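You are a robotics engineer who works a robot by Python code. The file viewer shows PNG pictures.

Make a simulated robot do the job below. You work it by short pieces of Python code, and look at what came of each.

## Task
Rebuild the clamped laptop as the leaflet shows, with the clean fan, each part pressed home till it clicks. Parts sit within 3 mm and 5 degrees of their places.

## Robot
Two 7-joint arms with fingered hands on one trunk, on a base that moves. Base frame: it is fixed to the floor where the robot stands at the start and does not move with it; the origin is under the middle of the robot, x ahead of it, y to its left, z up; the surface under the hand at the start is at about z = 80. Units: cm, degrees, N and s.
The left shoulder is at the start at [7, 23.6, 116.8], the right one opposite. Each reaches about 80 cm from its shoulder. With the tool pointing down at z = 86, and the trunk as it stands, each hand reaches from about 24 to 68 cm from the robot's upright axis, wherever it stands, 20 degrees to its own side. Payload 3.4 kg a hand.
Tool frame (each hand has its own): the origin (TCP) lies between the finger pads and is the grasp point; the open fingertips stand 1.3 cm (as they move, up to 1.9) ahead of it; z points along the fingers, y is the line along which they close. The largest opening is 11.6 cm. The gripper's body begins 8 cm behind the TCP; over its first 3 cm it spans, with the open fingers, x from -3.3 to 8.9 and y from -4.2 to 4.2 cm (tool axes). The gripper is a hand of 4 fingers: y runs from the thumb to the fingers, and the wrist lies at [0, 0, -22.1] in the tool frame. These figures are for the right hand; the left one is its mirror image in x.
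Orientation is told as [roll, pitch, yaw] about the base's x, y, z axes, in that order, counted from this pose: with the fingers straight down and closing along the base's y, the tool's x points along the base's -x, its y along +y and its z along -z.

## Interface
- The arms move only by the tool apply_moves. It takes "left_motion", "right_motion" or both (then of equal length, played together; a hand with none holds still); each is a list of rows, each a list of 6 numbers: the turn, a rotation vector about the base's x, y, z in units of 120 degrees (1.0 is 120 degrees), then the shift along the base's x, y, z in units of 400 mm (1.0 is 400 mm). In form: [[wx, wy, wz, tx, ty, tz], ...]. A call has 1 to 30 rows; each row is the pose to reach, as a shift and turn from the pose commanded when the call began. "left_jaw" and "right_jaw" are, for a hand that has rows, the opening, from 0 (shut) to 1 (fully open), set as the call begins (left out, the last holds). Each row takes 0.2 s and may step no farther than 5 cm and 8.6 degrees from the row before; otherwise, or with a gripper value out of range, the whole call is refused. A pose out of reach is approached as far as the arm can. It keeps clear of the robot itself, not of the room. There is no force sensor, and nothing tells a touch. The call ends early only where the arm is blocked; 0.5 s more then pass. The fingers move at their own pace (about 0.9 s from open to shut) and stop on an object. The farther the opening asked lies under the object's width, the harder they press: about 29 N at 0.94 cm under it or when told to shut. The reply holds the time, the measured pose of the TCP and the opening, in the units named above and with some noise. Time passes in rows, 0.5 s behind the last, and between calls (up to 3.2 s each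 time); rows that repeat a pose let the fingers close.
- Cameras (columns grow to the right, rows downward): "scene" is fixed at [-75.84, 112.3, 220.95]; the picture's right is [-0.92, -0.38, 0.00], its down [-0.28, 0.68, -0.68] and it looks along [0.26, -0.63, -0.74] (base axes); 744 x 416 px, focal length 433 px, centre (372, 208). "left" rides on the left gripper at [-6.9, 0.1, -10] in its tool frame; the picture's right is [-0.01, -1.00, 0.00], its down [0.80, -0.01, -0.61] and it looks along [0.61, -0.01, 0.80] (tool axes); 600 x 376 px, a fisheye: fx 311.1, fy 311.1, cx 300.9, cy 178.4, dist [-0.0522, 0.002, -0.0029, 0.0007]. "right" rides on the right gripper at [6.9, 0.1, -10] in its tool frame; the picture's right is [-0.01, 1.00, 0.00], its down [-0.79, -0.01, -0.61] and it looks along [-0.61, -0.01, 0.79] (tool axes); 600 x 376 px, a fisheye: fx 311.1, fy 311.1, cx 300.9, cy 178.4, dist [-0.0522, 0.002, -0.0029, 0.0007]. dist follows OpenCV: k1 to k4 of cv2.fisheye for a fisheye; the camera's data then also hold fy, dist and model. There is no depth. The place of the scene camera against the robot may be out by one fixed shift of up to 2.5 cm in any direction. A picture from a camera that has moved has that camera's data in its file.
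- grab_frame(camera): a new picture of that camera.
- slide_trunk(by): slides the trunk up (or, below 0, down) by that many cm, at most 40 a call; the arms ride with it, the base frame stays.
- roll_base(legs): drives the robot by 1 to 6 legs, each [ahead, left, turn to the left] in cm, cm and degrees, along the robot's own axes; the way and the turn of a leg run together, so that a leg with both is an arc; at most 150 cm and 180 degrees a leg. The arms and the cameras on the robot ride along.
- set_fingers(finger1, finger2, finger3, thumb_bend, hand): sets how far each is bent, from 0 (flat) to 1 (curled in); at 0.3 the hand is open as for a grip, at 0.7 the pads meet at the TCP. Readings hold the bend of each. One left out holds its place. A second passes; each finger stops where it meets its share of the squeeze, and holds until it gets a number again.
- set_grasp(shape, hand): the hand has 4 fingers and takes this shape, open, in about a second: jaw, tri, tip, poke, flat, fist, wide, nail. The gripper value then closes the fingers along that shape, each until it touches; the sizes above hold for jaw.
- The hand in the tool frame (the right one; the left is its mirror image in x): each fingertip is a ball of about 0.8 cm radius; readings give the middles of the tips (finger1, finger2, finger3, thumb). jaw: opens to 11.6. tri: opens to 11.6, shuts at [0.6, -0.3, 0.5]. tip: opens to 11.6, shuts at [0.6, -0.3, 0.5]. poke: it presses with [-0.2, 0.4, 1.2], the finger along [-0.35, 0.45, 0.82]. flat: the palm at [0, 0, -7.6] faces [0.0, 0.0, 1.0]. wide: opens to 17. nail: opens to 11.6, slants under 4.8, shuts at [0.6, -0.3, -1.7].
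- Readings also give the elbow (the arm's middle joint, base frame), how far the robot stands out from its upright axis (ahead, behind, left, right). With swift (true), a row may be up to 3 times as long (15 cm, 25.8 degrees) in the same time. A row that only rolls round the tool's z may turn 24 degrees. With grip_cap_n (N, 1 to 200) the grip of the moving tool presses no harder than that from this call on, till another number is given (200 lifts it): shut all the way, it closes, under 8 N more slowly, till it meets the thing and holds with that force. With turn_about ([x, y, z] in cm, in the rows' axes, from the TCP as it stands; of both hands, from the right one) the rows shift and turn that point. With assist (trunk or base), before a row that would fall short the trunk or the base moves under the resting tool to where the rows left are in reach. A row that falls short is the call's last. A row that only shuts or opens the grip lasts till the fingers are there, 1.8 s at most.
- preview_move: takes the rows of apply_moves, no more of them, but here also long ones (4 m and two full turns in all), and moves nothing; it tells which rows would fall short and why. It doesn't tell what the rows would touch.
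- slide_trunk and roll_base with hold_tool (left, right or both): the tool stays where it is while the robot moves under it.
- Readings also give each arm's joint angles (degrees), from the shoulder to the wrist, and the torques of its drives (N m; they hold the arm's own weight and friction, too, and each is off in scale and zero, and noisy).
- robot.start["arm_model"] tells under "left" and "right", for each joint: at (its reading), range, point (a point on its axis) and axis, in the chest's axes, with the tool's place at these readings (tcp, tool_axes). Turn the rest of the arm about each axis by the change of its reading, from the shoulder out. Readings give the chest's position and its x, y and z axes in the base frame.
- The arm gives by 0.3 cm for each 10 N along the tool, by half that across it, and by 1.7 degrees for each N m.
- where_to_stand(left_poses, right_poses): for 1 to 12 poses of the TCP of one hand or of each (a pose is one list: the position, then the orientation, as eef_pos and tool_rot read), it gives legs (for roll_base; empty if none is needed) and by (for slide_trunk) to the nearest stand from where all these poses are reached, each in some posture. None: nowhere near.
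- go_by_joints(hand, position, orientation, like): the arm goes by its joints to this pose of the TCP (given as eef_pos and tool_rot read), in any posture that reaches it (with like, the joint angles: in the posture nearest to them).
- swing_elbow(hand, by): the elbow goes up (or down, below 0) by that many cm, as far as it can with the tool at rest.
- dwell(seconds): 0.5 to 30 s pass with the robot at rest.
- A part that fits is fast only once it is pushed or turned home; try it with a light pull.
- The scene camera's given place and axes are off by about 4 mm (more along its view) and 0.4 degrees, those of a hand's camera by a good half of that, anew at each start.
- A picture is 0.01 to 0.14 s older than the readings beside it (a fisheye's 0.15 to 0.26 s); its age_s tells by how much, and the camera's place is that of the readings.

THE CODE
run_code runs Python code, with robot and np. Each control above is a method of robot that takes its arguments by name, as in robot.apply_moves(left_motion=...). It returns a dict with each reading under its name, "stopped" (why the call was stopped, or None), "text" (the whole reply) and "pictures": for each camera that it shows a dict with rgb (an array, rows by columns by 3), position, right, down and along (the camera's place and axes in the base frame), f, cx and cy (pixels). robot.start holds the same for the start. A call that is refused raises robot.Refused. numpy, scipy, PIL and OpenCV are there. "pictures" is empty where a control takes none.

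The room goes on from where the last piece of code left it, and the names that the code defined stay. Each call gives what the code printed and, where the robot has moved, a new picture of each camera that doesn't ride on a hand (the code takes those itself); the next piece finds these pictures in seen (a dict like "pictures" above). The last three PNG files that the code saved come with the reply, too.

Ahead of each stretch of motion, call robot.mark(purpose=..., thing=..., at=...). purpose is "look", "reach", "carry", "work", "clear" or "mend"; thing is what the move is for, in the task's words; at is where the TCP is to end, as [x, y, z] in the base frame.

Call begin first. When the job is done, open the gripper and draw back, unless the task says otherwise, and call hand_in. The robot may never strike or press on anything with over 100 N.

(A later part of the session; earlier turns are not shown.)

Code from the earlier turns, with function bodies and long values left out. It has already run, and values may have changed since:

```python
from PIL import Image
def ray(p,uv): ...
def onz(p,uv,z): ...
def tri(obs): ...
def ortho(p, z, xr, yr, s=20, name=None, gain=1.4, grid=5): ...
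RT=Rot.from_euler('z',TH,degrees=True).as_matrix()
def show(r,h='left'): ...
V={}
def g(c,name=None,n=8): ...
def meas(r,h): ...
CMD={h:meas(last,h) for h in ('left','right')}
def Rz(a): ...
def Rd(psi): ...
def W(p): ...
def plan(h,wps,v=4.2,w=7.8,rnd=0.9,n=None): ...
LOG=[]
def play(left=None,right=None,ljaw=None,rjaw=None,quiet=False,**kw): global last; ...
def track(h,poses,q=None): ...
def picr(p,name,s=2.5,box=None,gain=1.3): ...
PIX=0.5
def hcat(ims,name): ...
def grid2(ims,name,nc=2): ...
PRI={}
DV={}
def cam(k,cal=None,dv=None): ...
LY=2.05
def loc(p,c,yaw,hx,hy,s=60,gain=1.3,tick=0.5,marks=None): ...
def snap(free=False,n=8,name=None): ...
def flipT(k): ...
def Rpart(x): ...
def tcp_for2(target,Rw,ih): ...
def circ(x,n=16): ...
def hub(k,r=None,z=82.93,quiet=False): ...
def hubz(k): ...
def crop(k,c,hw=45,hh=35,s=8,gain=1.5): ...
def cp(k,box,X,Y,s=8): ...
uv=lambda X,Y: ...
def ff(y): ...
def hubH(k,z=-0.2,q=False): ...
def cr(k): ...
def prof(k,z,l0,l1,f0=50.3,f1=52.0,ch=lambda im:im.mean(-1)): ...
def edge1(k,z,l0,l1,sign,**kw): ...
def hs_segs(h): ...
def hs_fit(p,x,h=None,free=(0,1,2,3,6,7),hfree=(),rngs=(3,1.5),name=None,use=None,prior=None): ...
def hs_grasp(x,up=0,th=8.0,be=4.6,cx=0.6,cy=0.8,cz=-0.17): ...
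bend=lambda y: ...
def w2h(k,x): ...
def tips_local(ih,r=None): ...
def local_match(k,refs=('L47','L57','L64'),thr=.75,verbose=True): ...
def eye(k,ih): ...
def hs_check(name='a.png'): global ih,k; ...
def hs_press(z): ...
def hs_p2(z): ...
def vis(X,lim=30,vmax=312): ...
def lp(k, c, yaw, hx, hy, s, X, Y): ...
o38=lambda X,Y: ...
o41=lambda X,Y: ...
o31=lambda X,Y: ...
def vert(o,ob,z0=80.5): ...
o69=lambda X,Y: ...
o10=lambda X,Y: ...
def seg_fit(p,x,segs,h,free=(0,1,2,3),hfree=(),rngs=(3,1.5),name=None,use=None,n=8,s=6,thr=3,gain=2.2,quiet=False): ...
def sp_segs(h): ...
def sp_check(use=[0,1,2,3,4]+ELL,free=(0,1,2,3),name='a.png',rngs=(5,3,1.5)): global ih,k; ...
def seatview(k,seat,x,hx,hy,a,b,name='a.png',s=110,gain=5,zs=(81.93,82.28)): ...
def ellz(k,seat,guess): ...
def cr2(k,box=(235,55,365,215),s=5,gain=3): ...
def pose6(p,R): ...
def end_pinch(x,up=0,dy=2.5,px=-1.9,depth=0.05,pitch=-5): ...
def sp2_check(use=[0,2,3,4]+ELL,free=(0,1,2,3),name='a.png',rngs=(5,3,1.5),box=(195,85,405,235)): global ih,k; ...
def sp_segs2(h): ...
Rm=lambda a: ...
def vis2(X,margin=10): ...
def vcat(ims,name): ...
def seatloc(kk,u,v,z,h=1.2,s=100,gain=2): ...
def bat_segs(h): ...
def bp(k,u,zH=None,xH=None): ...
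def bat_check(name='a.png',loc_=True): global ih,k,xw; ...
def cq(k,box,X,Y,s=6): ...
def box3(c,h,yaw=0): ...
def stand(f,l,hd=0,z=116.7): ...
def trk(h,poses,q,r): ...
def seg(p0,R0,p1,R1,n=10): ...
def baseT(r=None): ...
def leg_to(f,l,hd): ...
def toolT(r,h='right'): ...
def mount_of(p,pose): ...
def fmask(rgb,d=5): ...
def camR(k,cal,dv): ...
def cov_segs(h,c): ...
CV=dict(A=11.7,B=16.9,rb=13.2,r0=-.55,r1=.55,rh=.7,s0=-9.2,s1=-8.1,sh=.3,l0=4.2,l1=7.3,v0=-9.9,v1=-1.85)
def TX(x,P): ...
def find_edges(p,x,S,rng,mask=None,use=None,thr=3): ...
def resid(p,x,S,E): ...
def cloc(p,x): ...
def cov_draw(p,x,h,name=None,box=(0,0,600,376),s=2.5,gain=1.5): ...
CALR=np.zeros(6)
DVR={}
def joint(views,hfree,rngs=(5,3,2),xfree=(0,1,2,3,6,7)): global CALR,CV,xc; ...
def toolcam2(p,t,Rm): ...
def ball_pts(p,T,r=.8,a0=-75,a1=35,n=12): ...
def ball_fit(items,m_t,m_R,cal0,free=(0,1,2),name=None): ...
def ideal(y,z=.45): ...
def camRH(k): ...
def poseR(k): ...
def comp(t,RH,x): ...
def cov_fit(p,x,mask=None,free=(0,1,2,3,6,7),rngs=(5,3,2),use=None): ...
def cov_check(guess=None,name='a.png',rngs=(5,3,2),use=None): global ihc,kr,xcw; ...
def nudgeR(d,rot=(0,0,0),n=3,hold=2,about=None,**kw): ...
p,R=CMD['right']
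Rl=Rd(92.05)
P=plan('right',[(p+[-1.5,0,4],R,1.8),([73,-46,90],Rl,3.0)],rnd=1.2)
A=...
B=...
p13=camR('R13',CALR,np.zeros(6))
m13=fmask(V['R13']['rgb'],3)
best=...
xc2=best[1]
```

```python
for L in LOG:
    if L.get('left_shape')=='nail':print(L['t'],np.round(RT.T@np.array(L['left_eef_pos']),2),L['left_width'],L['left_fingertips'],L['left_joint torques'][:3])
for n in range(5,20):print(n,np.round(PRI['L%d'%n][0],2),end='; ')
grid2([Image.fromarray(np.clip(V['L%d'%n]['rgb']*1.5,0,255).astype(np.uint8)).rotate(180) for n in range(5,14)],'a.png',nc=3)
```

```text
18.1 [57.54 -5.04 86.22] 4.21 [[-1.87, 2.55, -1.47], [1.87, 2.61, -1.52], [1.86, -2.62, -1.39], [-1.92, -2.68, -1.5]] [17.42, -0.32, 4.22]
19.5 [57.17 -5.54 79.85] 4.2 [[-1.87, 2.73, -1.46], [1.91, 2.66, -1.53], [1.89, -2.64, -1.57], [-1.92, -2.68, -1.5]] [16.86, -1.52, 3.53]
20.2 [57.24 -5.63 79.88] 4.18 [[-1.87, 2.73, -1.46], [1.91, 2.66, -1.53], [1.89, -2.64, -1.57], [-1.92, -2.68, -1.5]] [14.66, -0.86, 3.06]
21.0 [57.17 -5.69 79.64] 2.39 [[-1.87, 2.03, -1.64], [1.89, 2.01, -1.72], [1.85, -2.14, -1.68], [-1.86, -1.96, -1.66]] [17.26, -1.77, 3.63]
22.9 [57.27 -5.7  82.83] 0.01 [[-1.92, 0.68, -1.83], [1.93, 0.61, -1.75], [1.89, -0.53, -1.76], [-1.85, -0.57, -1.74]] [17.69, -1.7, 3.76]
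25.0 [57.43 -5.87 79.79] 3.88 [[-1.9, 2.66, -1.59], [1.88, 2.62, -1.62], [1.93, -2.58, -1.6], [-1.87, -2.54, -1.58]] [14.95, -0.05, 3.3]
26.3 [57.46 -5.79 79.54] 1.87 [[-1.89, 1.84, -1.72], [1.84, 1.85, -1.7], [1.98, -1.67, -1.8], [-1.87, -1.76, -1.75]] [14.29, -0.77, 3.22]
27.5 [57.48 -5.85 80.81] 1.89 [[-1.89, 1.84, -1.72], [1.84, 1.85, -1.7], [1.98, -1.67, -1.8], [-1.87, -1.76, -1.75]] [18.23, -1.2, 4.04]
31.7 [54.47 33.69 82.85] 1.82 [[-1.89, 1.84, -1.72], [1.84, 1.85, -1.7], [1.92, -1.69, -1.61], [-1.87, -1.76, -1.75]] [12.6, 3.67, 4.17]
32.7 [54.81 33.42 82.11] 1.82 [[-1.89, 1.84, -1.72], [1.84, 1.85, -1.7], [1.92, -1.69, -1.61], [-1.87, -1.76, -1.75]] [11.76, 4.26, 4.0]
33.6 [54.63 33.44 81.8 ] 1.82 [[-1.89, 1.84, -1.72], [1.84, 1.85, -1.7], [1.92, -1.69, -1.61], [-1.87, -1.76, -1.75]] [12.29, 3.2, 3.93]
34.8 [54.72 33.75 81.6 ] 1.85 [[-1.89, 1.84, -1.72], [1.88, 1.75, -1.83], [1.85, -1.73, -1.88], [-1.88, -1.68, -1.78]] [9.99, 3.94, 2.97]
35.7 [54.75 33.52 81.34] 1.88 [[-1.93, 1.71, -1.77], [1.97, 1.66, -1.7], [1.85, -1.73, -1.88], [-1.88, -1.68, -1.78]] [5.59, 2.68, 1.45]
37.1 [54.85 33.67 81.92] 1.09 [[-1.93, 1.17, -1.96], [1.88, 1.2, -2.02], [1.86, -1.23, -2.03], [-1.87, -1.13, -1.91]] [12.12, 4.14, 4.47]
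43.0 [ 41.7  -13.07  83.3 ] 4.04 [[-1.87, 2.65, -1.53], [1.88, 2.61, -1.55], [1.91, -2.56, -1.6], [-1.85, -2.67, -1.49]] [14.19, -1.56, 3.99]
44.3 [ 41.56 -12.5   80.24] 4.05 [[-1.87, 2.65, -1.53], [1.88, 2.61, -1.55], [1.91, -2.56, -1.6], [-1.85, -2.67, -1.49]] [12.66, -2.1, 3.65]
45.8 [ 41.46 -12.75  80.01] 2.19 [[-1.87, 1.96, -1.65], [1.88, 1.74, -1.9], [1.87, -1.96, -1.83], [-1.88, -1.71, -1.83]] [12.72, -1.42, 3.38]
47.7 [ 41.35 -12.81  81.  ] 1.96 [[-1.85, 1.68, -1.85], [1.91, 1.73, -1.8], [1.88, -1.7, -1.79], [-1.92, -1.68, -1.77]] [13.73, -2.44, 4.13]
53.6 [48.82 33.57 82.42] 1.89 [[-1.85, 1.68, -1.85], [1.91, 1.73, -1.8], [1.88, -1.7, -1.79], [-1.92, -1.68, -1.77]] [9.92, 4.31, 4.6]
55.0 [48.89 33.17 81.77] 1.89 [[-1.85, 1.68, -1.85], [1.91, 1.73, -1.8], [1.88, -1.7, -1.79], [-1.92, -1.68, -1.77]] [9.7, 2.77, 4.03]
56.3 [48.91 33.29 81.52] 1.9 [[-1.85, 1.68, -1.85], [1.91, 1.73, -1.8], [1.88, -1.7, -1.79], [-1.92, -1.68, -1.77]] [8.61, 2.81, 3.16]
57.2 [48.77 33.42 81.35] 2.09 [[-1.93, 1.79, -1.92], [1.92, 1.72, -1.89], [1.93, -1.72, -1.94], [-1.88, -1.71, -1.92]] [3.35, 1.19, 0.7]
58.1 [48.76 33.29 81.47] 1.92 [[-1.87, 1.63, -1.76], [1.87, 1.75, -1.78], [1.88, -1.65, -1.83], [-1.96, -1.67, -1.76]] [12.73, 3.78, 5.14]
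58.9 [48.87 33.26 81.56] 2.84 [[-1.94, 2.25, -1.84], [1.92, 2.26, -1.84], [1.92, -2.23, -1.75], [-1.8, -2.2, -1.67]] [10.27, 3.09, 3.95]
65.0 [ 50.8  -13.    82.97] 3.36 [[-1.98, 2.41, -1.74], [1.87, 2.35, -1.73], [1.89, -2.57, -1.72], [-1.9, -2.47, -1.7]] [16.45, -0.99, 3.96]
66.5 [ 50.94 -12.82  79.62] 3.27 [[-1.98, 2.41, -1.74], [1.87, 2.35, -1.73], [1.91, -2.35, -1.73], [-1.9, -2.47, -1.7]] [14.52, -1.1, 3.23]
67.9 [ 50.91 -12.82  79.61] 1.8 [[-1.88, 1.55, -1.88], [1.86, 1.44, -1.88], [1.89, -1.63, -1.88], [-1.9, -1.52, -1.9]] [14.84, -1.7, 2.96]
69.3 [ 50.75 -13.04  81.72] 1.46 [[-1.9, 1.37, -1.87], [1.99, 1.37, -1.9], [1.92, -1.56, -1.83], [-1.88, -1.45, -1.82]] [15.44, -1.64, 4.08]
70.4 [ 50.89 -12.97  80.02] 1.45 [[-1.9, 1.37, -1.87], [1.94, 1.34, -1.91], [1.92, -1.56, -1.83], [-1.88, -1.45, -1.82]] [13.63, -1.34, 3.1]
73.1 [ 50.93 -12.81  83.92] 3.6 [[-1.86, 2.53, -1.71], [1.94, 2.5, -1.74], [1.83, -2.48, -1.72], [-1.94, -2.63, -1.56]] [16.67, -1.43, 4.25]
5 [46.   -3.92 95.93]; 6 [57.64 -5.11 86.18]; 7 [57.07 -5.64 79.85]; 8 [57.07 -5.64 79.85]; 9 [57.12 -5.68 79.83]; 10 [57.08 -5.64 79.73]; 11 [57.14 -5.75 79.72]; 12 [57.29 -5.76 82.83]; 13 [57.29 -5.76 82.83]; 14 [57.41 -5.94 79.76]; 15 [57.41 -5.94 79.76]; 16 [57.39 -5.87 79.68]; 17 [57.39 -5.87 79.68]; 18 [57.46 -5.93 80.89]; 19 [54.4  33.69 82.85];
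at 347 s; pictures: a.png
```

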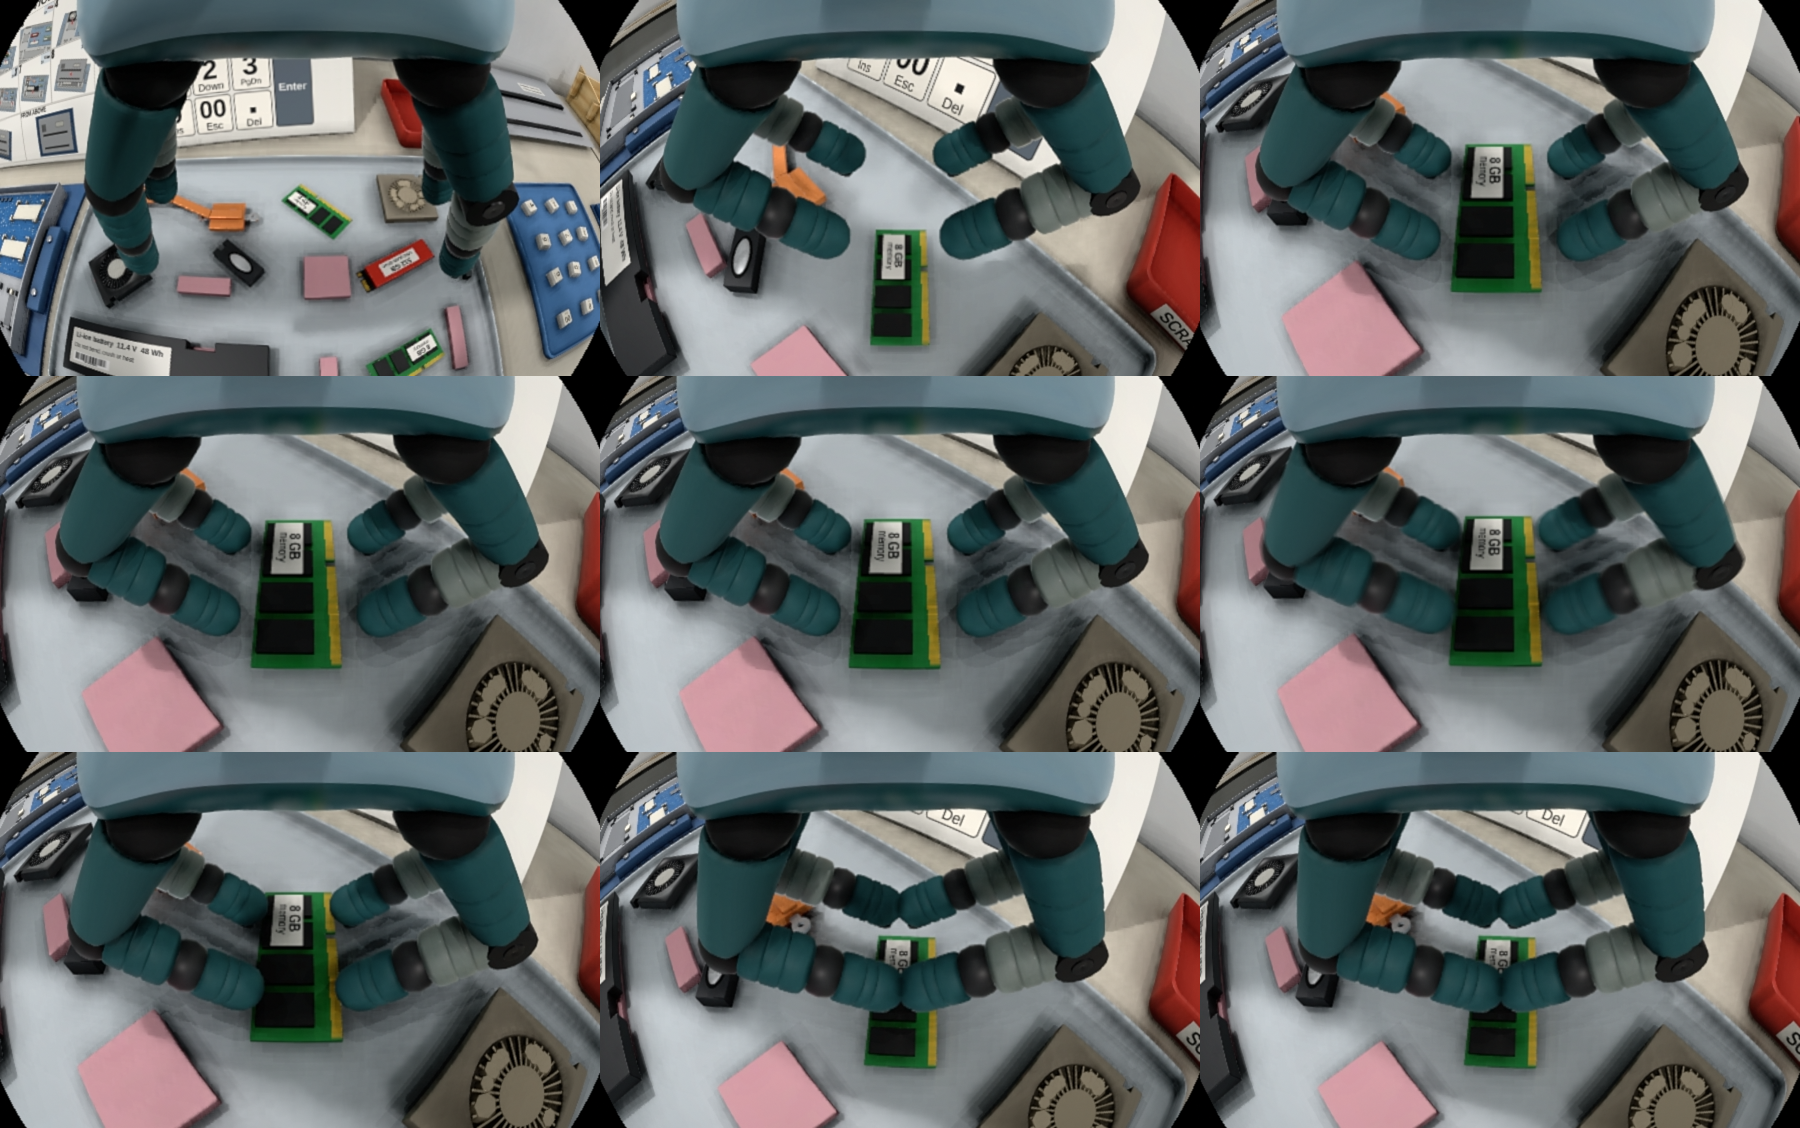

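```python
cR=lambda kk:camR(kk,CALR,DVR.get(kk,np.zeros(6)))
picr(V['R5'],'a.png',s=7,box=(0,0,170,180),gain=1.5)
picr(V['R4'],'b.png',s=7,box=(110,140,280,330),gain=1.5)
picr(V['R2'],'c.png',s=7,box=(0,140,170,330),gain=1.5)
# finger joints of the camera-side pair, back-projected onto their plane
def onx(p,uv,x):
    d=ray(p,np.array(uv,float));return p['position']+d*(x-p['position'][0])/d[0]
def px(X,Y):return np.array([600-X/2.5-PIX,376-Y/2.5-PIX])
for nm,p,xs,pts in (('L152 5.7',flipT('L152'),1.9,[(515,655),(452,600),(285,490),(385,185),(980,660),(1045,605),(1205,520),(1105,185)]),
                    ('R5 11.6',camRH('R5'),-1.9,[(1148,628),(1165,580),(1205,460),(1110,150),(348,635),(335,590),(262,495),(385,150)]),
                    ('R7 2.3',camRH('R7'),-1.9,[(873,650),(950,603),(1135,490),(1105,150),(622,650),(545,597),(345,520),(385,150)])):
    print(nm,[np.round(onx(p,px(*a),xs)[1:],2).tolist() for a in pts])
```

```text
L152 5.7 [[-3.67, -0.42], [-4.17, 1.29], [-5.75, 3.81], [-2.82, 7.74], [3.67, -0.44], [4.19, 1.29], [5.88, 3.33], [2.78, 7.75]]
R5 11.6 [[-6.64, -0.14], [-6.19, 1.42], [-5.45, 4.18], [-2.84, 7.88], [6.59, -0.18], [6.08, 1.31], [6.12, 3.64], [2.68, 7.92]]
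R7 2.3 [[-1.93, -0.33], [-2.83, 1.08], [-4.66, 3.6], [-2.8, 7.87], [1.86, -0.26], [2.7, 1.33], [5.02, 3.11], [2.68, 7.92]]
at 347 s; pictures: a.png, b.png, c.png
```

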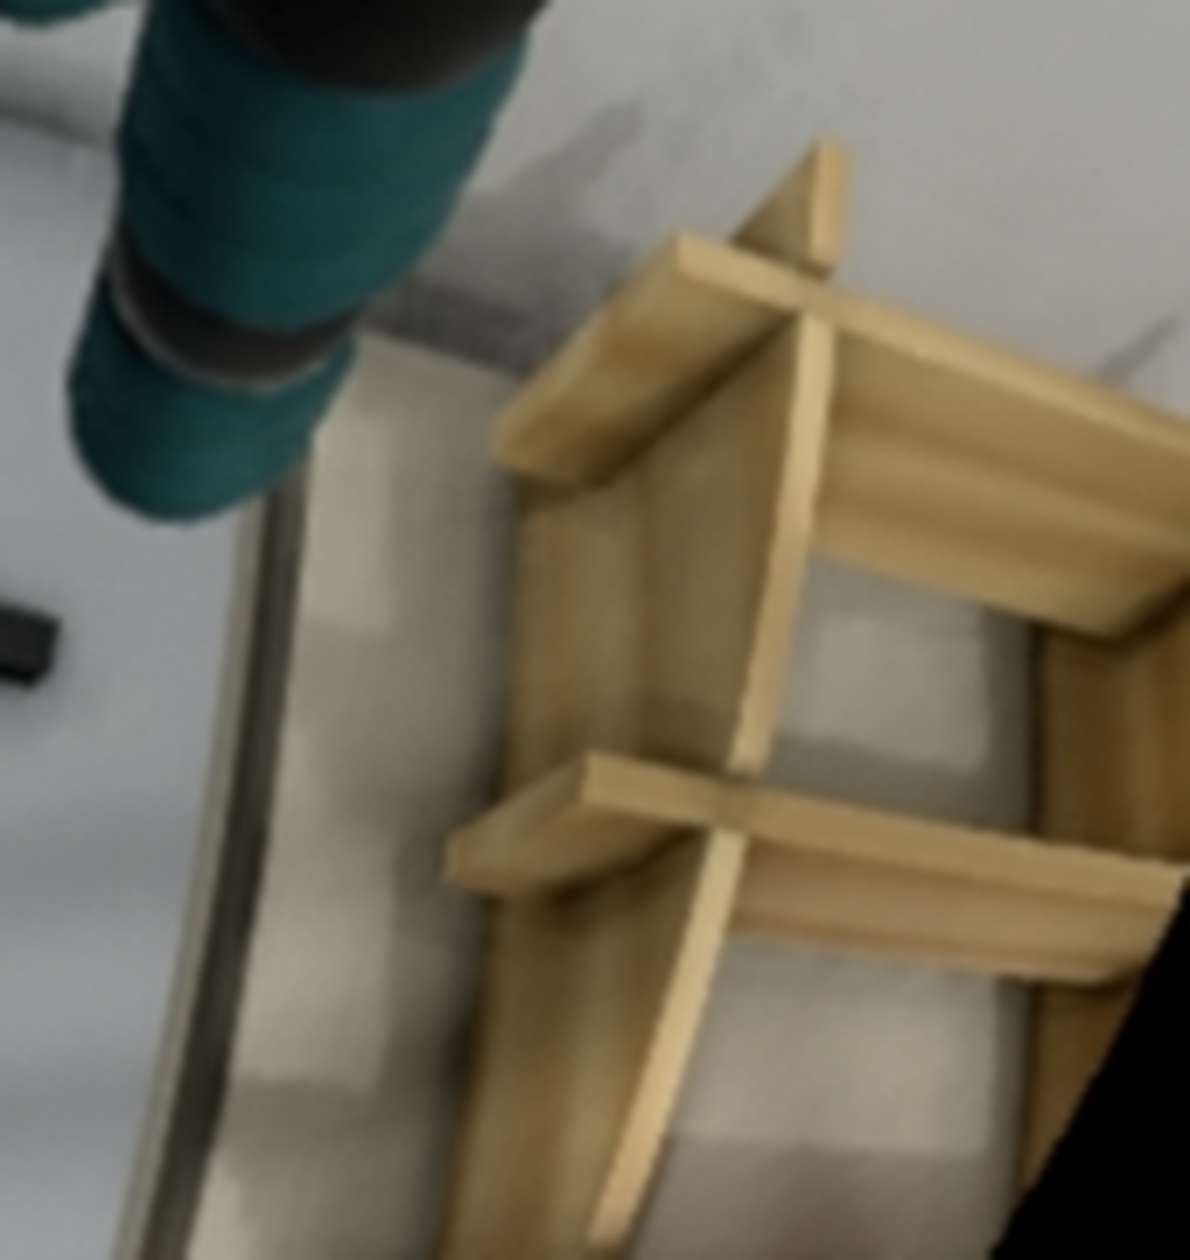

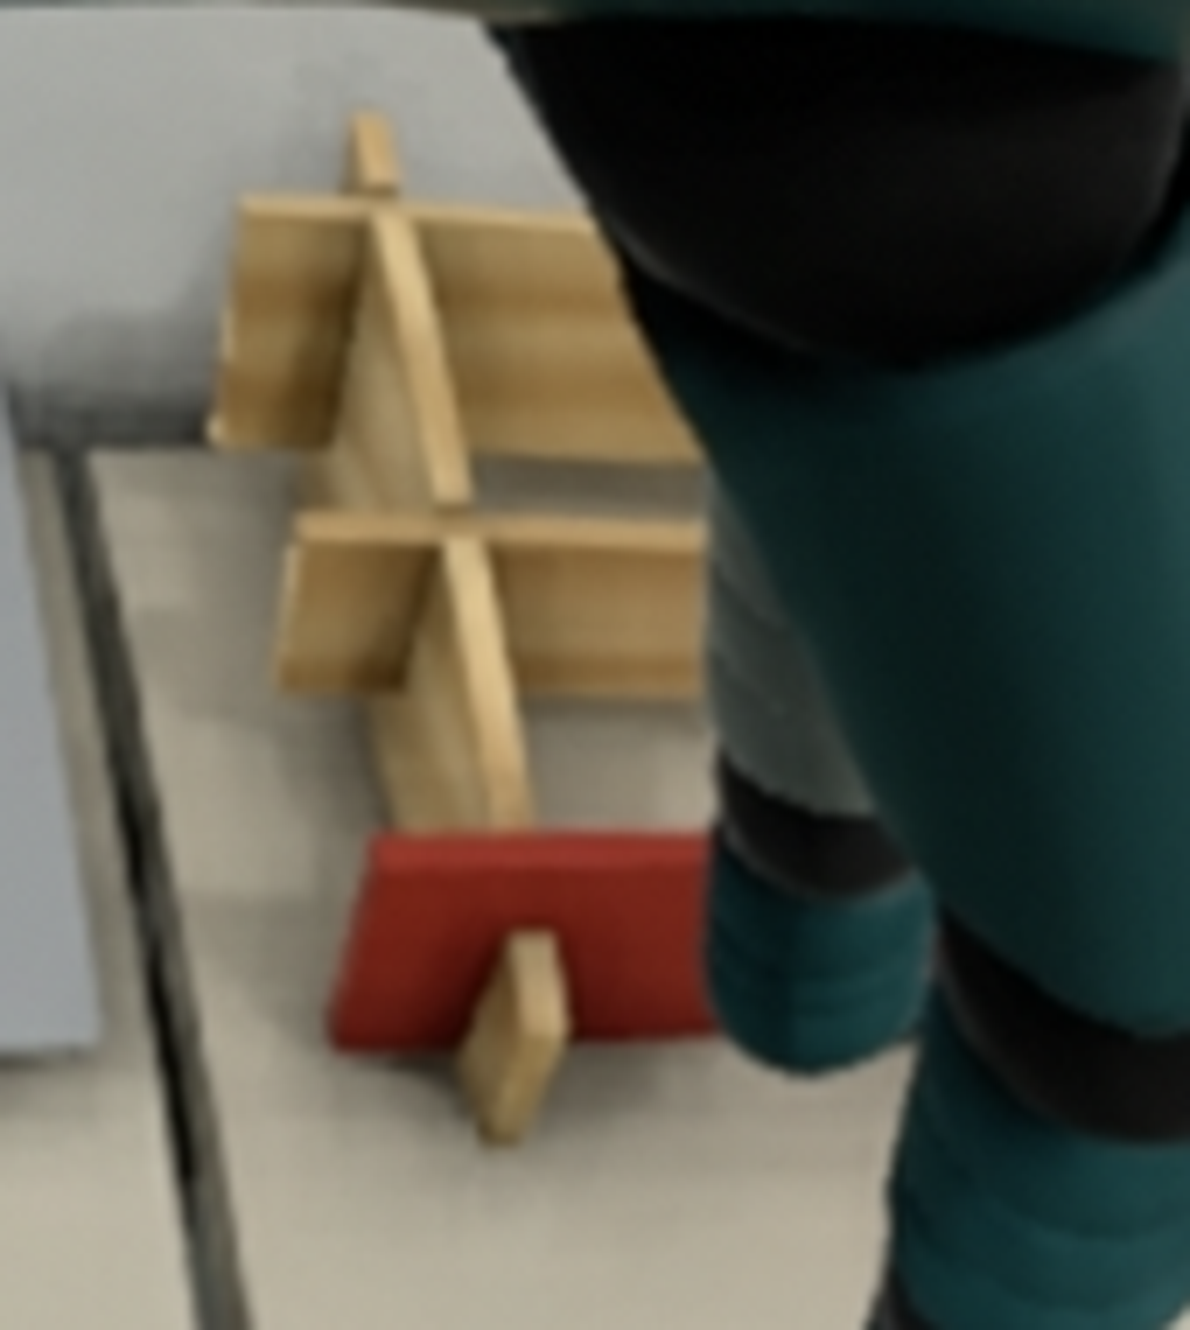

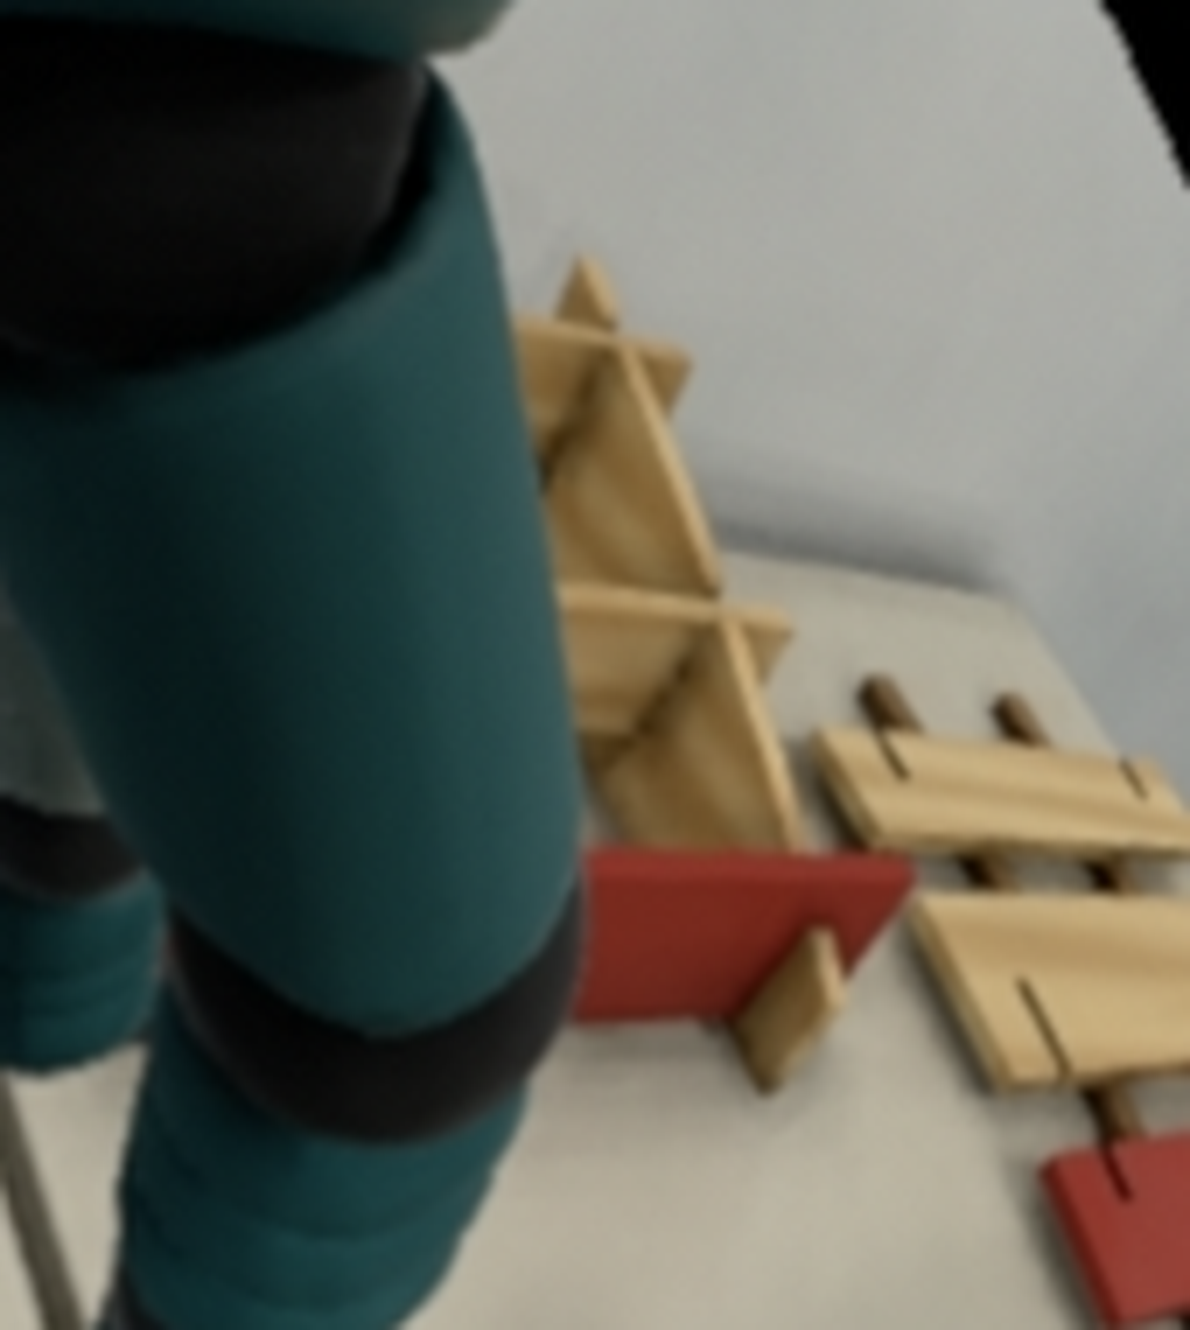

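```python
def cz(k,box,X,Y,s=7): return (cR(k),np.array([box[2]-X/s-PIX,box[3]-Y/s-PIX]))
B5=(0,0,170,180);B4=(110,140,280,330)
for n,a,b in (('back shelf top-left',(683,232),(243,196)),('back shelf bottom-left',(492,440),(210,432)),('mid shelf top-left',(590,752),(300,513)),('mid shelf bottom-left',(448,860),(278,680)),('peak',(822,140),(356,115))):
    X,e=tri([cz('R5',B5,*a),cz('R4',B4,*b)]);print(n,np.round(X,1),e)
for n,a,zs in (('red bottom-left',(330,1048),(80,80.5,81)),('red top-left',(372,835),(86,87,88)),('side nose',(490,1140),(80,)),('side base mid',(370,700),(80,)),('gap L',(150,1100),(80,)),('gap R',(200,1100),(80,))):
    print(n,[np.round(onz(*cz('R4',B4,*a),z),1).tolist() for z in zs])
print('side base R5',np.round(onz(*cz('R5',B5,445,1250),80),1),np.round(onz(*cz('R5',B5,520,490),80),1))
ortho(cR('R4'),80,(55,97),(-85,-45),s=22,name='a.png',grid=5)
hcat([ortho(cR('R13'),z,(80,96),(-44,-32),s=35,grid=1) for z in (80,81.55)]+[ortho(V['S4'],81.5,(70,98),(-70,-30),s=20,grid=5,gain=1.8)],'b.png')
for kk,pts in (('R5',[(383,757),(215,640),(477,545)]),('R1',[])):
    for a in pts: print([np.round(onz(cR(kk),px(*a),z),1).tolist() for z in (80,83.4)])
```

```text
back shelf top-left [ 89.7 -70.4  90.9] [array([ 0.2, -0.1]), array([-0.1,  0.2])]
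back shelf bottom-left [ 89.1 -70.2  84.2] [array([ 0.1, -0.1]), array([-0.1,  0.1])]
mid shelf top-left [ 81.2 -70.7  87.8] [array([-0.,  0.]), array([ 0., -0.])]
mid shelf bottom-left [ 80.9 -70.7  83.2] [array([-0.3,  0.1]), array([ 0.2, -0.2])]
peak [ 91.9 -73.4  92.1] [array([-0.,  0.]), array([ 0., -0.])]
red bottom-left [[72.8, -71.2, 80.0], [72.4, -71.1, 80.5], [72.0, -70.9, 81.0]]
red top-left [[73.4, -71.2, 86.0], [72.5, -70.8, 87.0], [71.5, -70.5, 88.0]]
side nose [[70.3, -74.4, 80.0]]
side base mid [[83.7, -73.9, 80.0]]
gap L [[71.5, -67.2, 80.0]]
gap R [[71.5, -68.2, 80.0]]
side base R5 [ 74.4 -74.3  80. ] [ 91.1 -73.6  80. ]
[[68.2, -29.1, 80.0], [68.0, -31.1, 83.4]]
[[68.0, -13.5, 80.0], [67.8, -17.0, 83.4]]
[[81.9, -26.8, 80.0], [80.4, -29.1, 83.4]]
at 347 s; pictures: a.png, b.png
```

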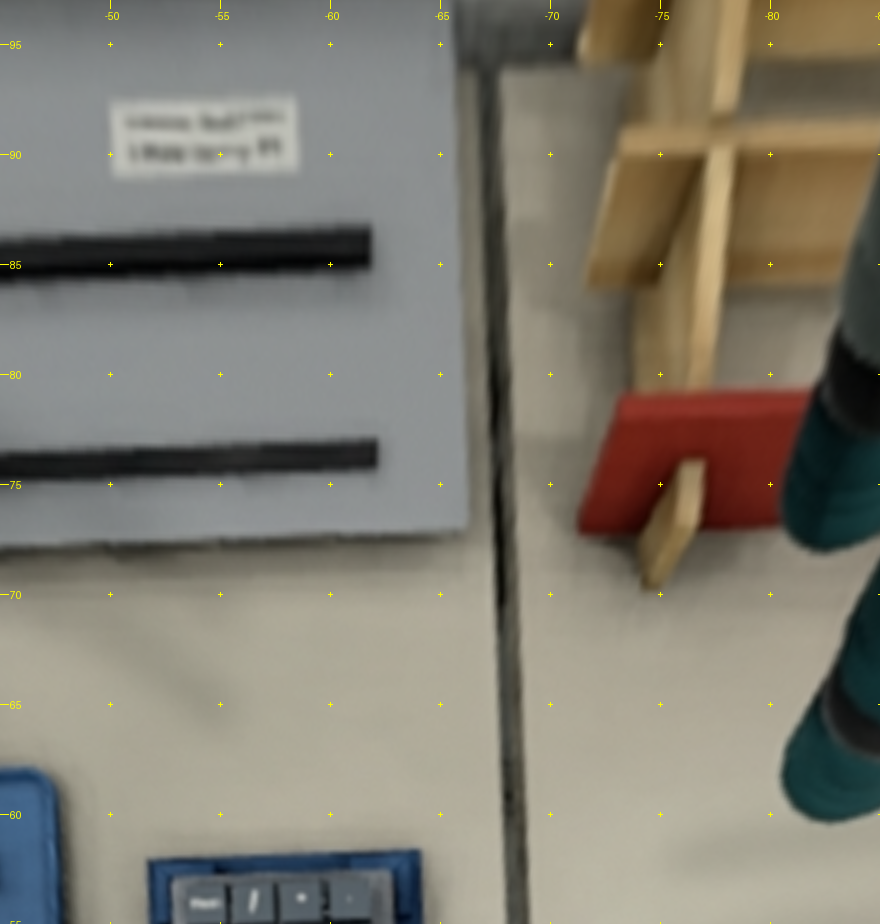

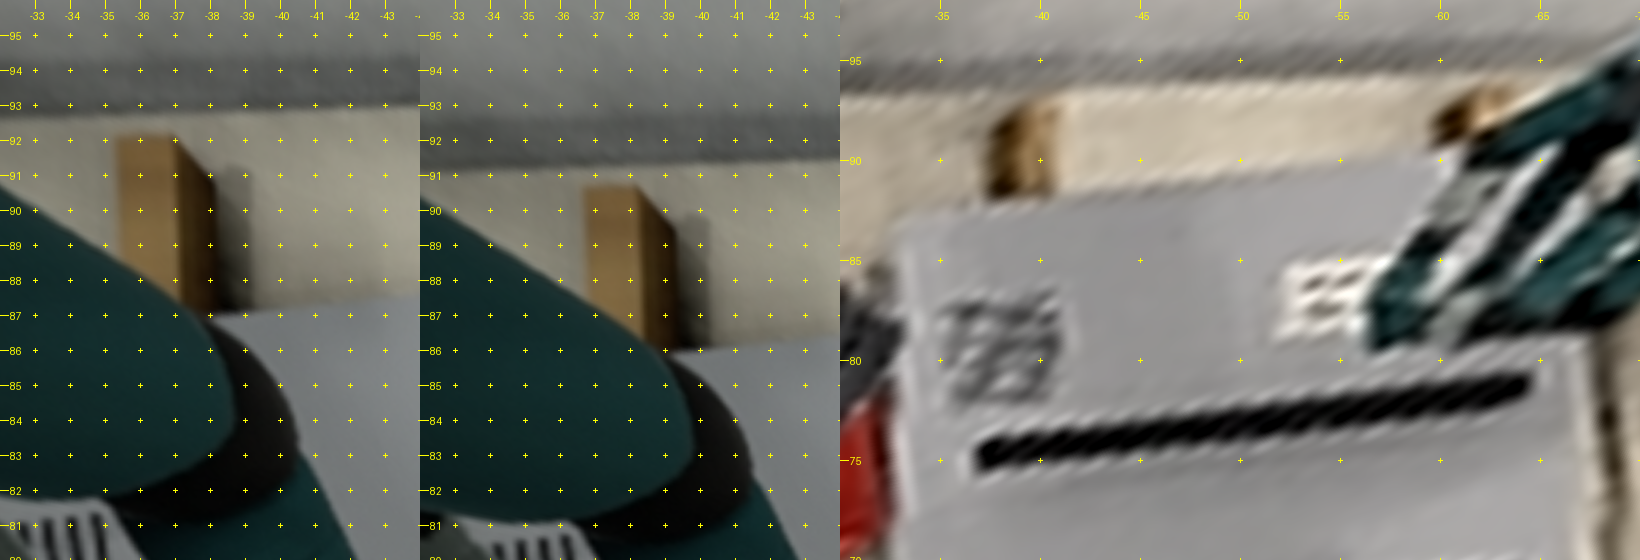

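```python
for n,a,b in (('top right',(162,120),(241*2.5,46*2.5)),('bottom right',(200,597),(262*2.5,257*2.5))):
    X,e=tri([(cR('R5'),px(*a)),(cR('R1'),px(*b))]);print(n,np.round(X,1),e)
LC=np.array([46.8,44.0,83.3])
def wl(kk,u,v,z,hx,hy,s=60,gain=2):
    c=LC+Rz(LY)@np.array([u,v,0]);c[2]=z;return loc(kk,c,LY,hx,hy,s=s,gain=gain)
for u,v in ((11.4,-16.5),(-11.4,-16.5),(11.4,16.5),(-11.4,16.5),(0,-18),(0,18),(-11.4,0),(11.4,0)):
    X=LC+Rz(LY)@np.array([u,v,0]);print(u,v,[(a,b[:2]) for a,b,c in vis2([X]) if a in DV and np.linalg.norm(np.array(b)-X)<(26 if a in('L166',) else 17)][::3])
hcat([wl('L166',0,0,83.3,15,22,s=30,gain=1.6)],'a.png')
```

```text
top right [ 83.9  -9.3 106.6] [array([ 0. , -1.1]), array([0.1, 1.2])]
bottom right [ 69.5 -10.7  80.6] [array([ 0. , -0.9]), array([0.3, 0.9])]
11.4 -16.5 [('L20', [55.0, 27.0]), ('L23', [55.0, 27.0]), ('L26', [55.0, 27.0]), ('L34', [50.0, 27.0])]
-11.4 -16.5 [('L33', [50.0, 26.0]), ('L36', [50.0, 27.0]), ('L146', [40.0, 38.0])]
11.4 16.5 []
-11.4 16.5 [('L125', [33.0, 57.0]), ('L128', [33.0, 57.0]), ('L131', [33.0, 57.0])]
0 -18 [('L166', [43.0, 24.0])]
0 18 []
-11.4 0 [('L61', [46.0, 39.0]), ('L65', [47.0, 39.0]), ('L158', [41.0, 37.0]), ('L162', [41.0, 37.0]), ('L165', [41.0, 37.0])]
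11.4 0 [('L65', [47.0, 39.0]), ('L109', [52.0, 39.0]), ('L112', [52.0, 39.0]), ('L115', [52.0, 38.0]), ('L118', [52.0, 40.0])]
at 347 s; pictures: a.png
```

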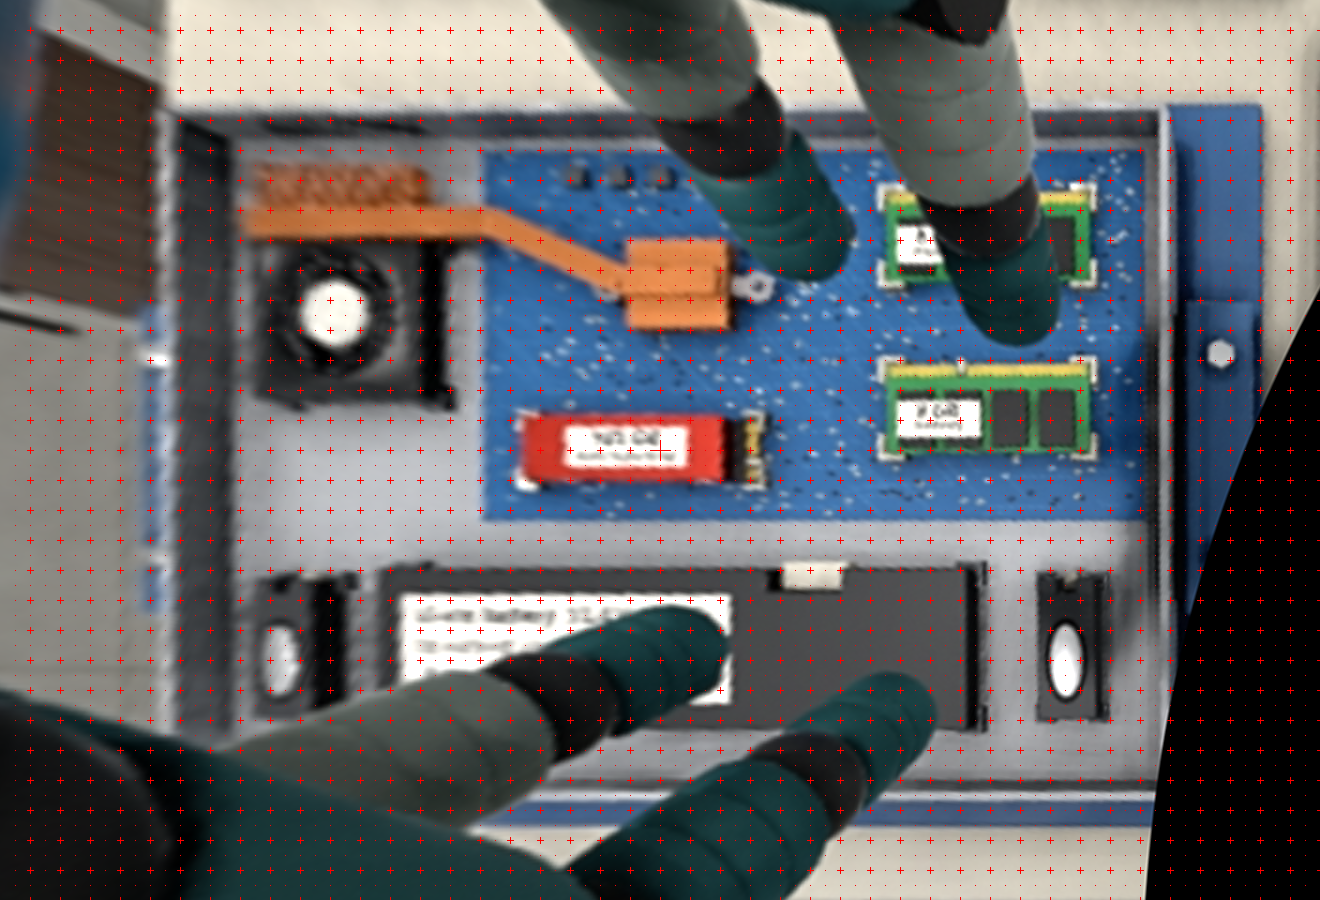

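```python
b=baseT();pl=np.r_[b[:2],0]+Rz(b[2])@np.array([38,5,96])
P=plan('left',[(pl,Rd(182+b[2]))],w=8)
print(track('left',P));
robot.mark(purpose="mend",thing="cover",at=W([66,-26,96]))
play(left=P)
print(leg_to(28,-31,0))
last=robot.roll_base(legs=[leg_to(28,-31,0)],hold_tool='right')
for h in('left','right'):CMD[h]=meas(last,h);show(last,h)
print(baseT(),last['stopped'])
k=snap(name='a.png')
```

```text
(array([  79.1,   29.4,  -77. ,  114.7,   84.5, -100.7,   -4.2]), np.float64(0.0))
t 350.1 stopped None | posT [49.79 -4.46 95.95] rpyT [   0.    -0.2 -155. ] w 5.57
  q [78.7, 29.0, -76.9, 114.5, 84.1, -100.9, -4.4] tq [14.48, 0.21, 3.97, 1.22, 0.1, 0.01, -0.11] tips [[-1.84, 3.6, 0.53], [1.8, 3.67, 0.5], [1.88, -3.55, 0.52], [-1.92, -3.6, 0.44]]
  err [ 0.2   0.04 -0.05] [-0.1  0.2 -0.3]
[9.774195542941294, -9.089286592416151, -23.299999999999997]
t 354.1 stopped None | posT [ 66.31 -25.73  96.04] rpyT [ 1.00e-01 -1.00e-01 -1.78e+02] w 5.57
  q [78.7, 29.0, -77.0, 114.6, 84.0, -100.8, -4.3] tq [14.67, 0.69, 4.3, 1.38, 0.05, 0.09, -0.05] tips [[-1.84, 3.6, 0.53], [1.8, 3.67, 0.5], [1.88, -3.55, 0.52], [-1.92, -3.6, 0.44]]
t 354.1 stopped None | posT [ 73.21 -45.89  90.  ] rpyT [ 0.1  0.2 92.2] w 0.0
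  q [83.1, 44.4, -90.8, 106.9, 83.6, -86.4, -119.2] tq [12.52, 0.53, 6.41, 0.46, -0.14, 0.06, 0.03] tips [[1.92, 0.71, 0.56], [-1.86, 0.69, 0.37], [-1.85, -0.4, 0.35], [1.82, -0.29, 0.36]]
[ 28.16582547 -30.92245908   0.4       ] None
L167 tcp [ 66.24 -25.57  96.04] [ 1.00e-01 -1.00e-01 -1.78e+02] -cmd [-0.07  0.16  0.  ]
at 354 s; pictures: scene, a.png
```

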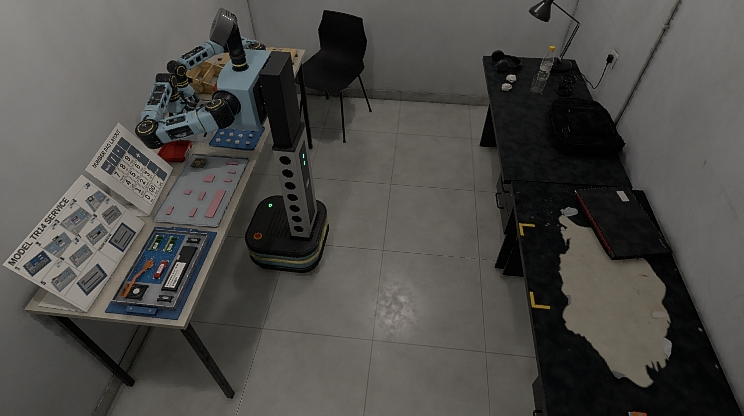

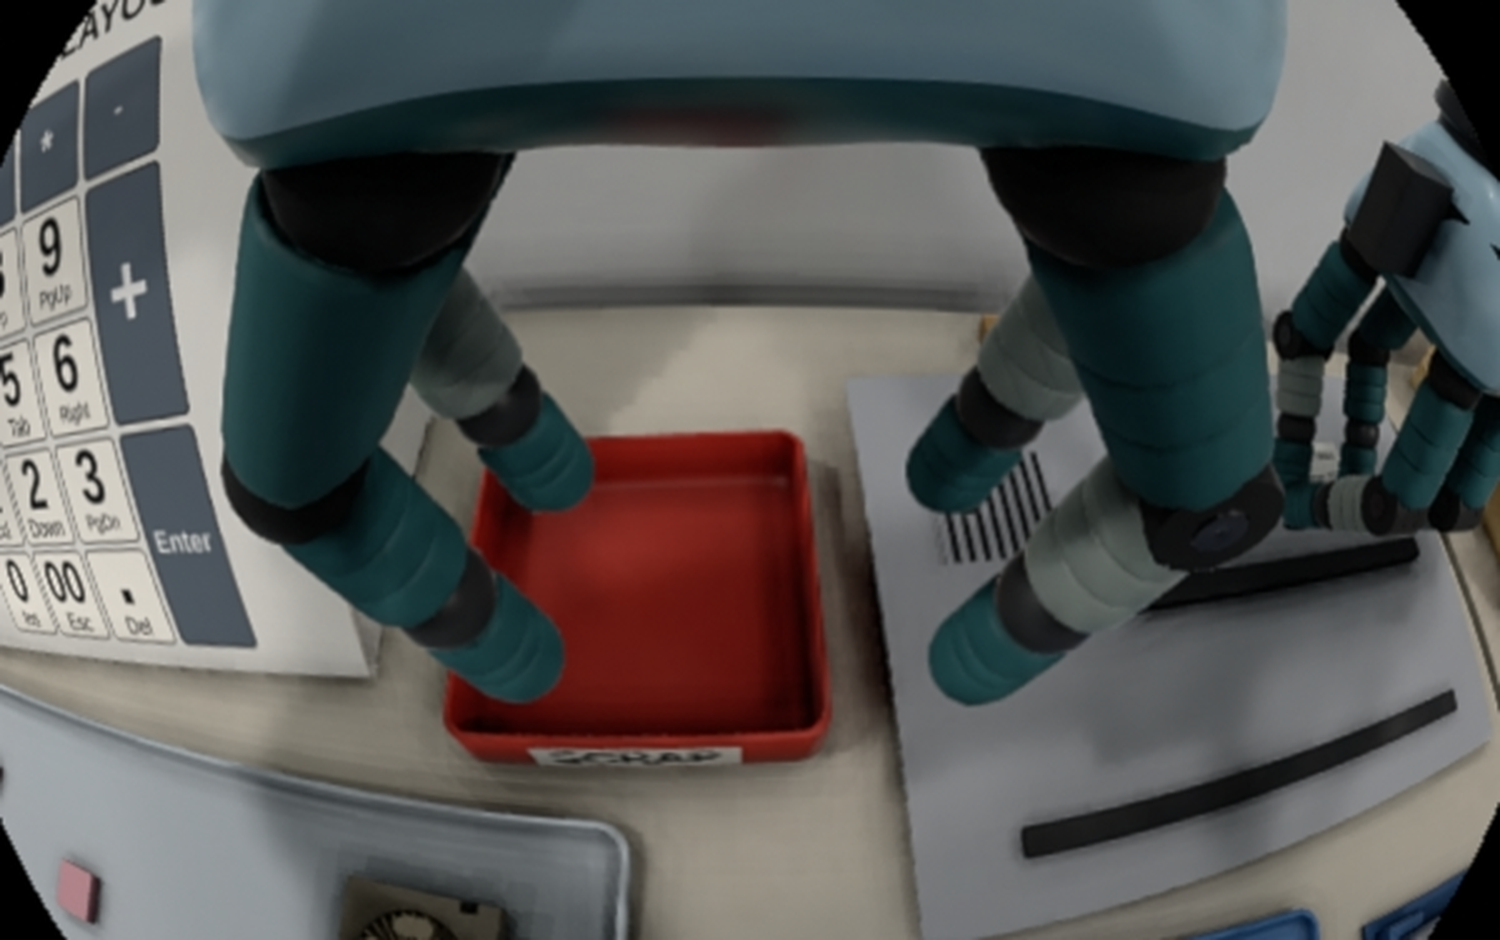

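```python
pL=cam(k)
x1,n,md=cov_fit(pL,xc2,fmask(V[k]['rgb'],3),rngs=(8,5,3,2));print(np.round(x1,2).tolist(),n,md)
cov_draw(pL,x1,CV,'a.png')
for n,a,b in (('near-right top',(830,722),(632,247)),('far-right top',(800,433),None),('near-left top',(447,722),(640,120))):
    if b:
        X,e=tri([(pL,px(*a)),(cR('R13'),px(*b))]);print(n,np.round(X,2),e)
    print('   ',[np.round(onz(pL,px(*a),z),1).tolist() for z in (83,83.5)])
ortho(pL,80,(60,100),(-45,-8),s=25,name='b.png',grid=5)
picr(V[k],'c.png',s=7,box=(190,0,330,260),gain=2)
```

```text
[74.09, -46.81, 82.06, 6.44, 0.0, 0.0, -0.4, -4.59] 198 0.18
near-right top [ 68.1  -28.11  83.07] [array([-0.2, -0.5]), array([-0.4,  0.2])]
    [[68.2, -28.1, 83.0], [68.0, -28.1, 83.5]]
    [[80.4, -27.0, 83.0], [80.0, -27.0, 83.5]]
near-left top [ 66.84 -15.62  83.1 ] [array([-1. , -3.1]), array([-1.7,  1.1])]
    [[67.1, -15.4, 83.0], [67.0, -15.7, 83.5]]
at 354 s; pictures: a.png, b.png, c.png
```

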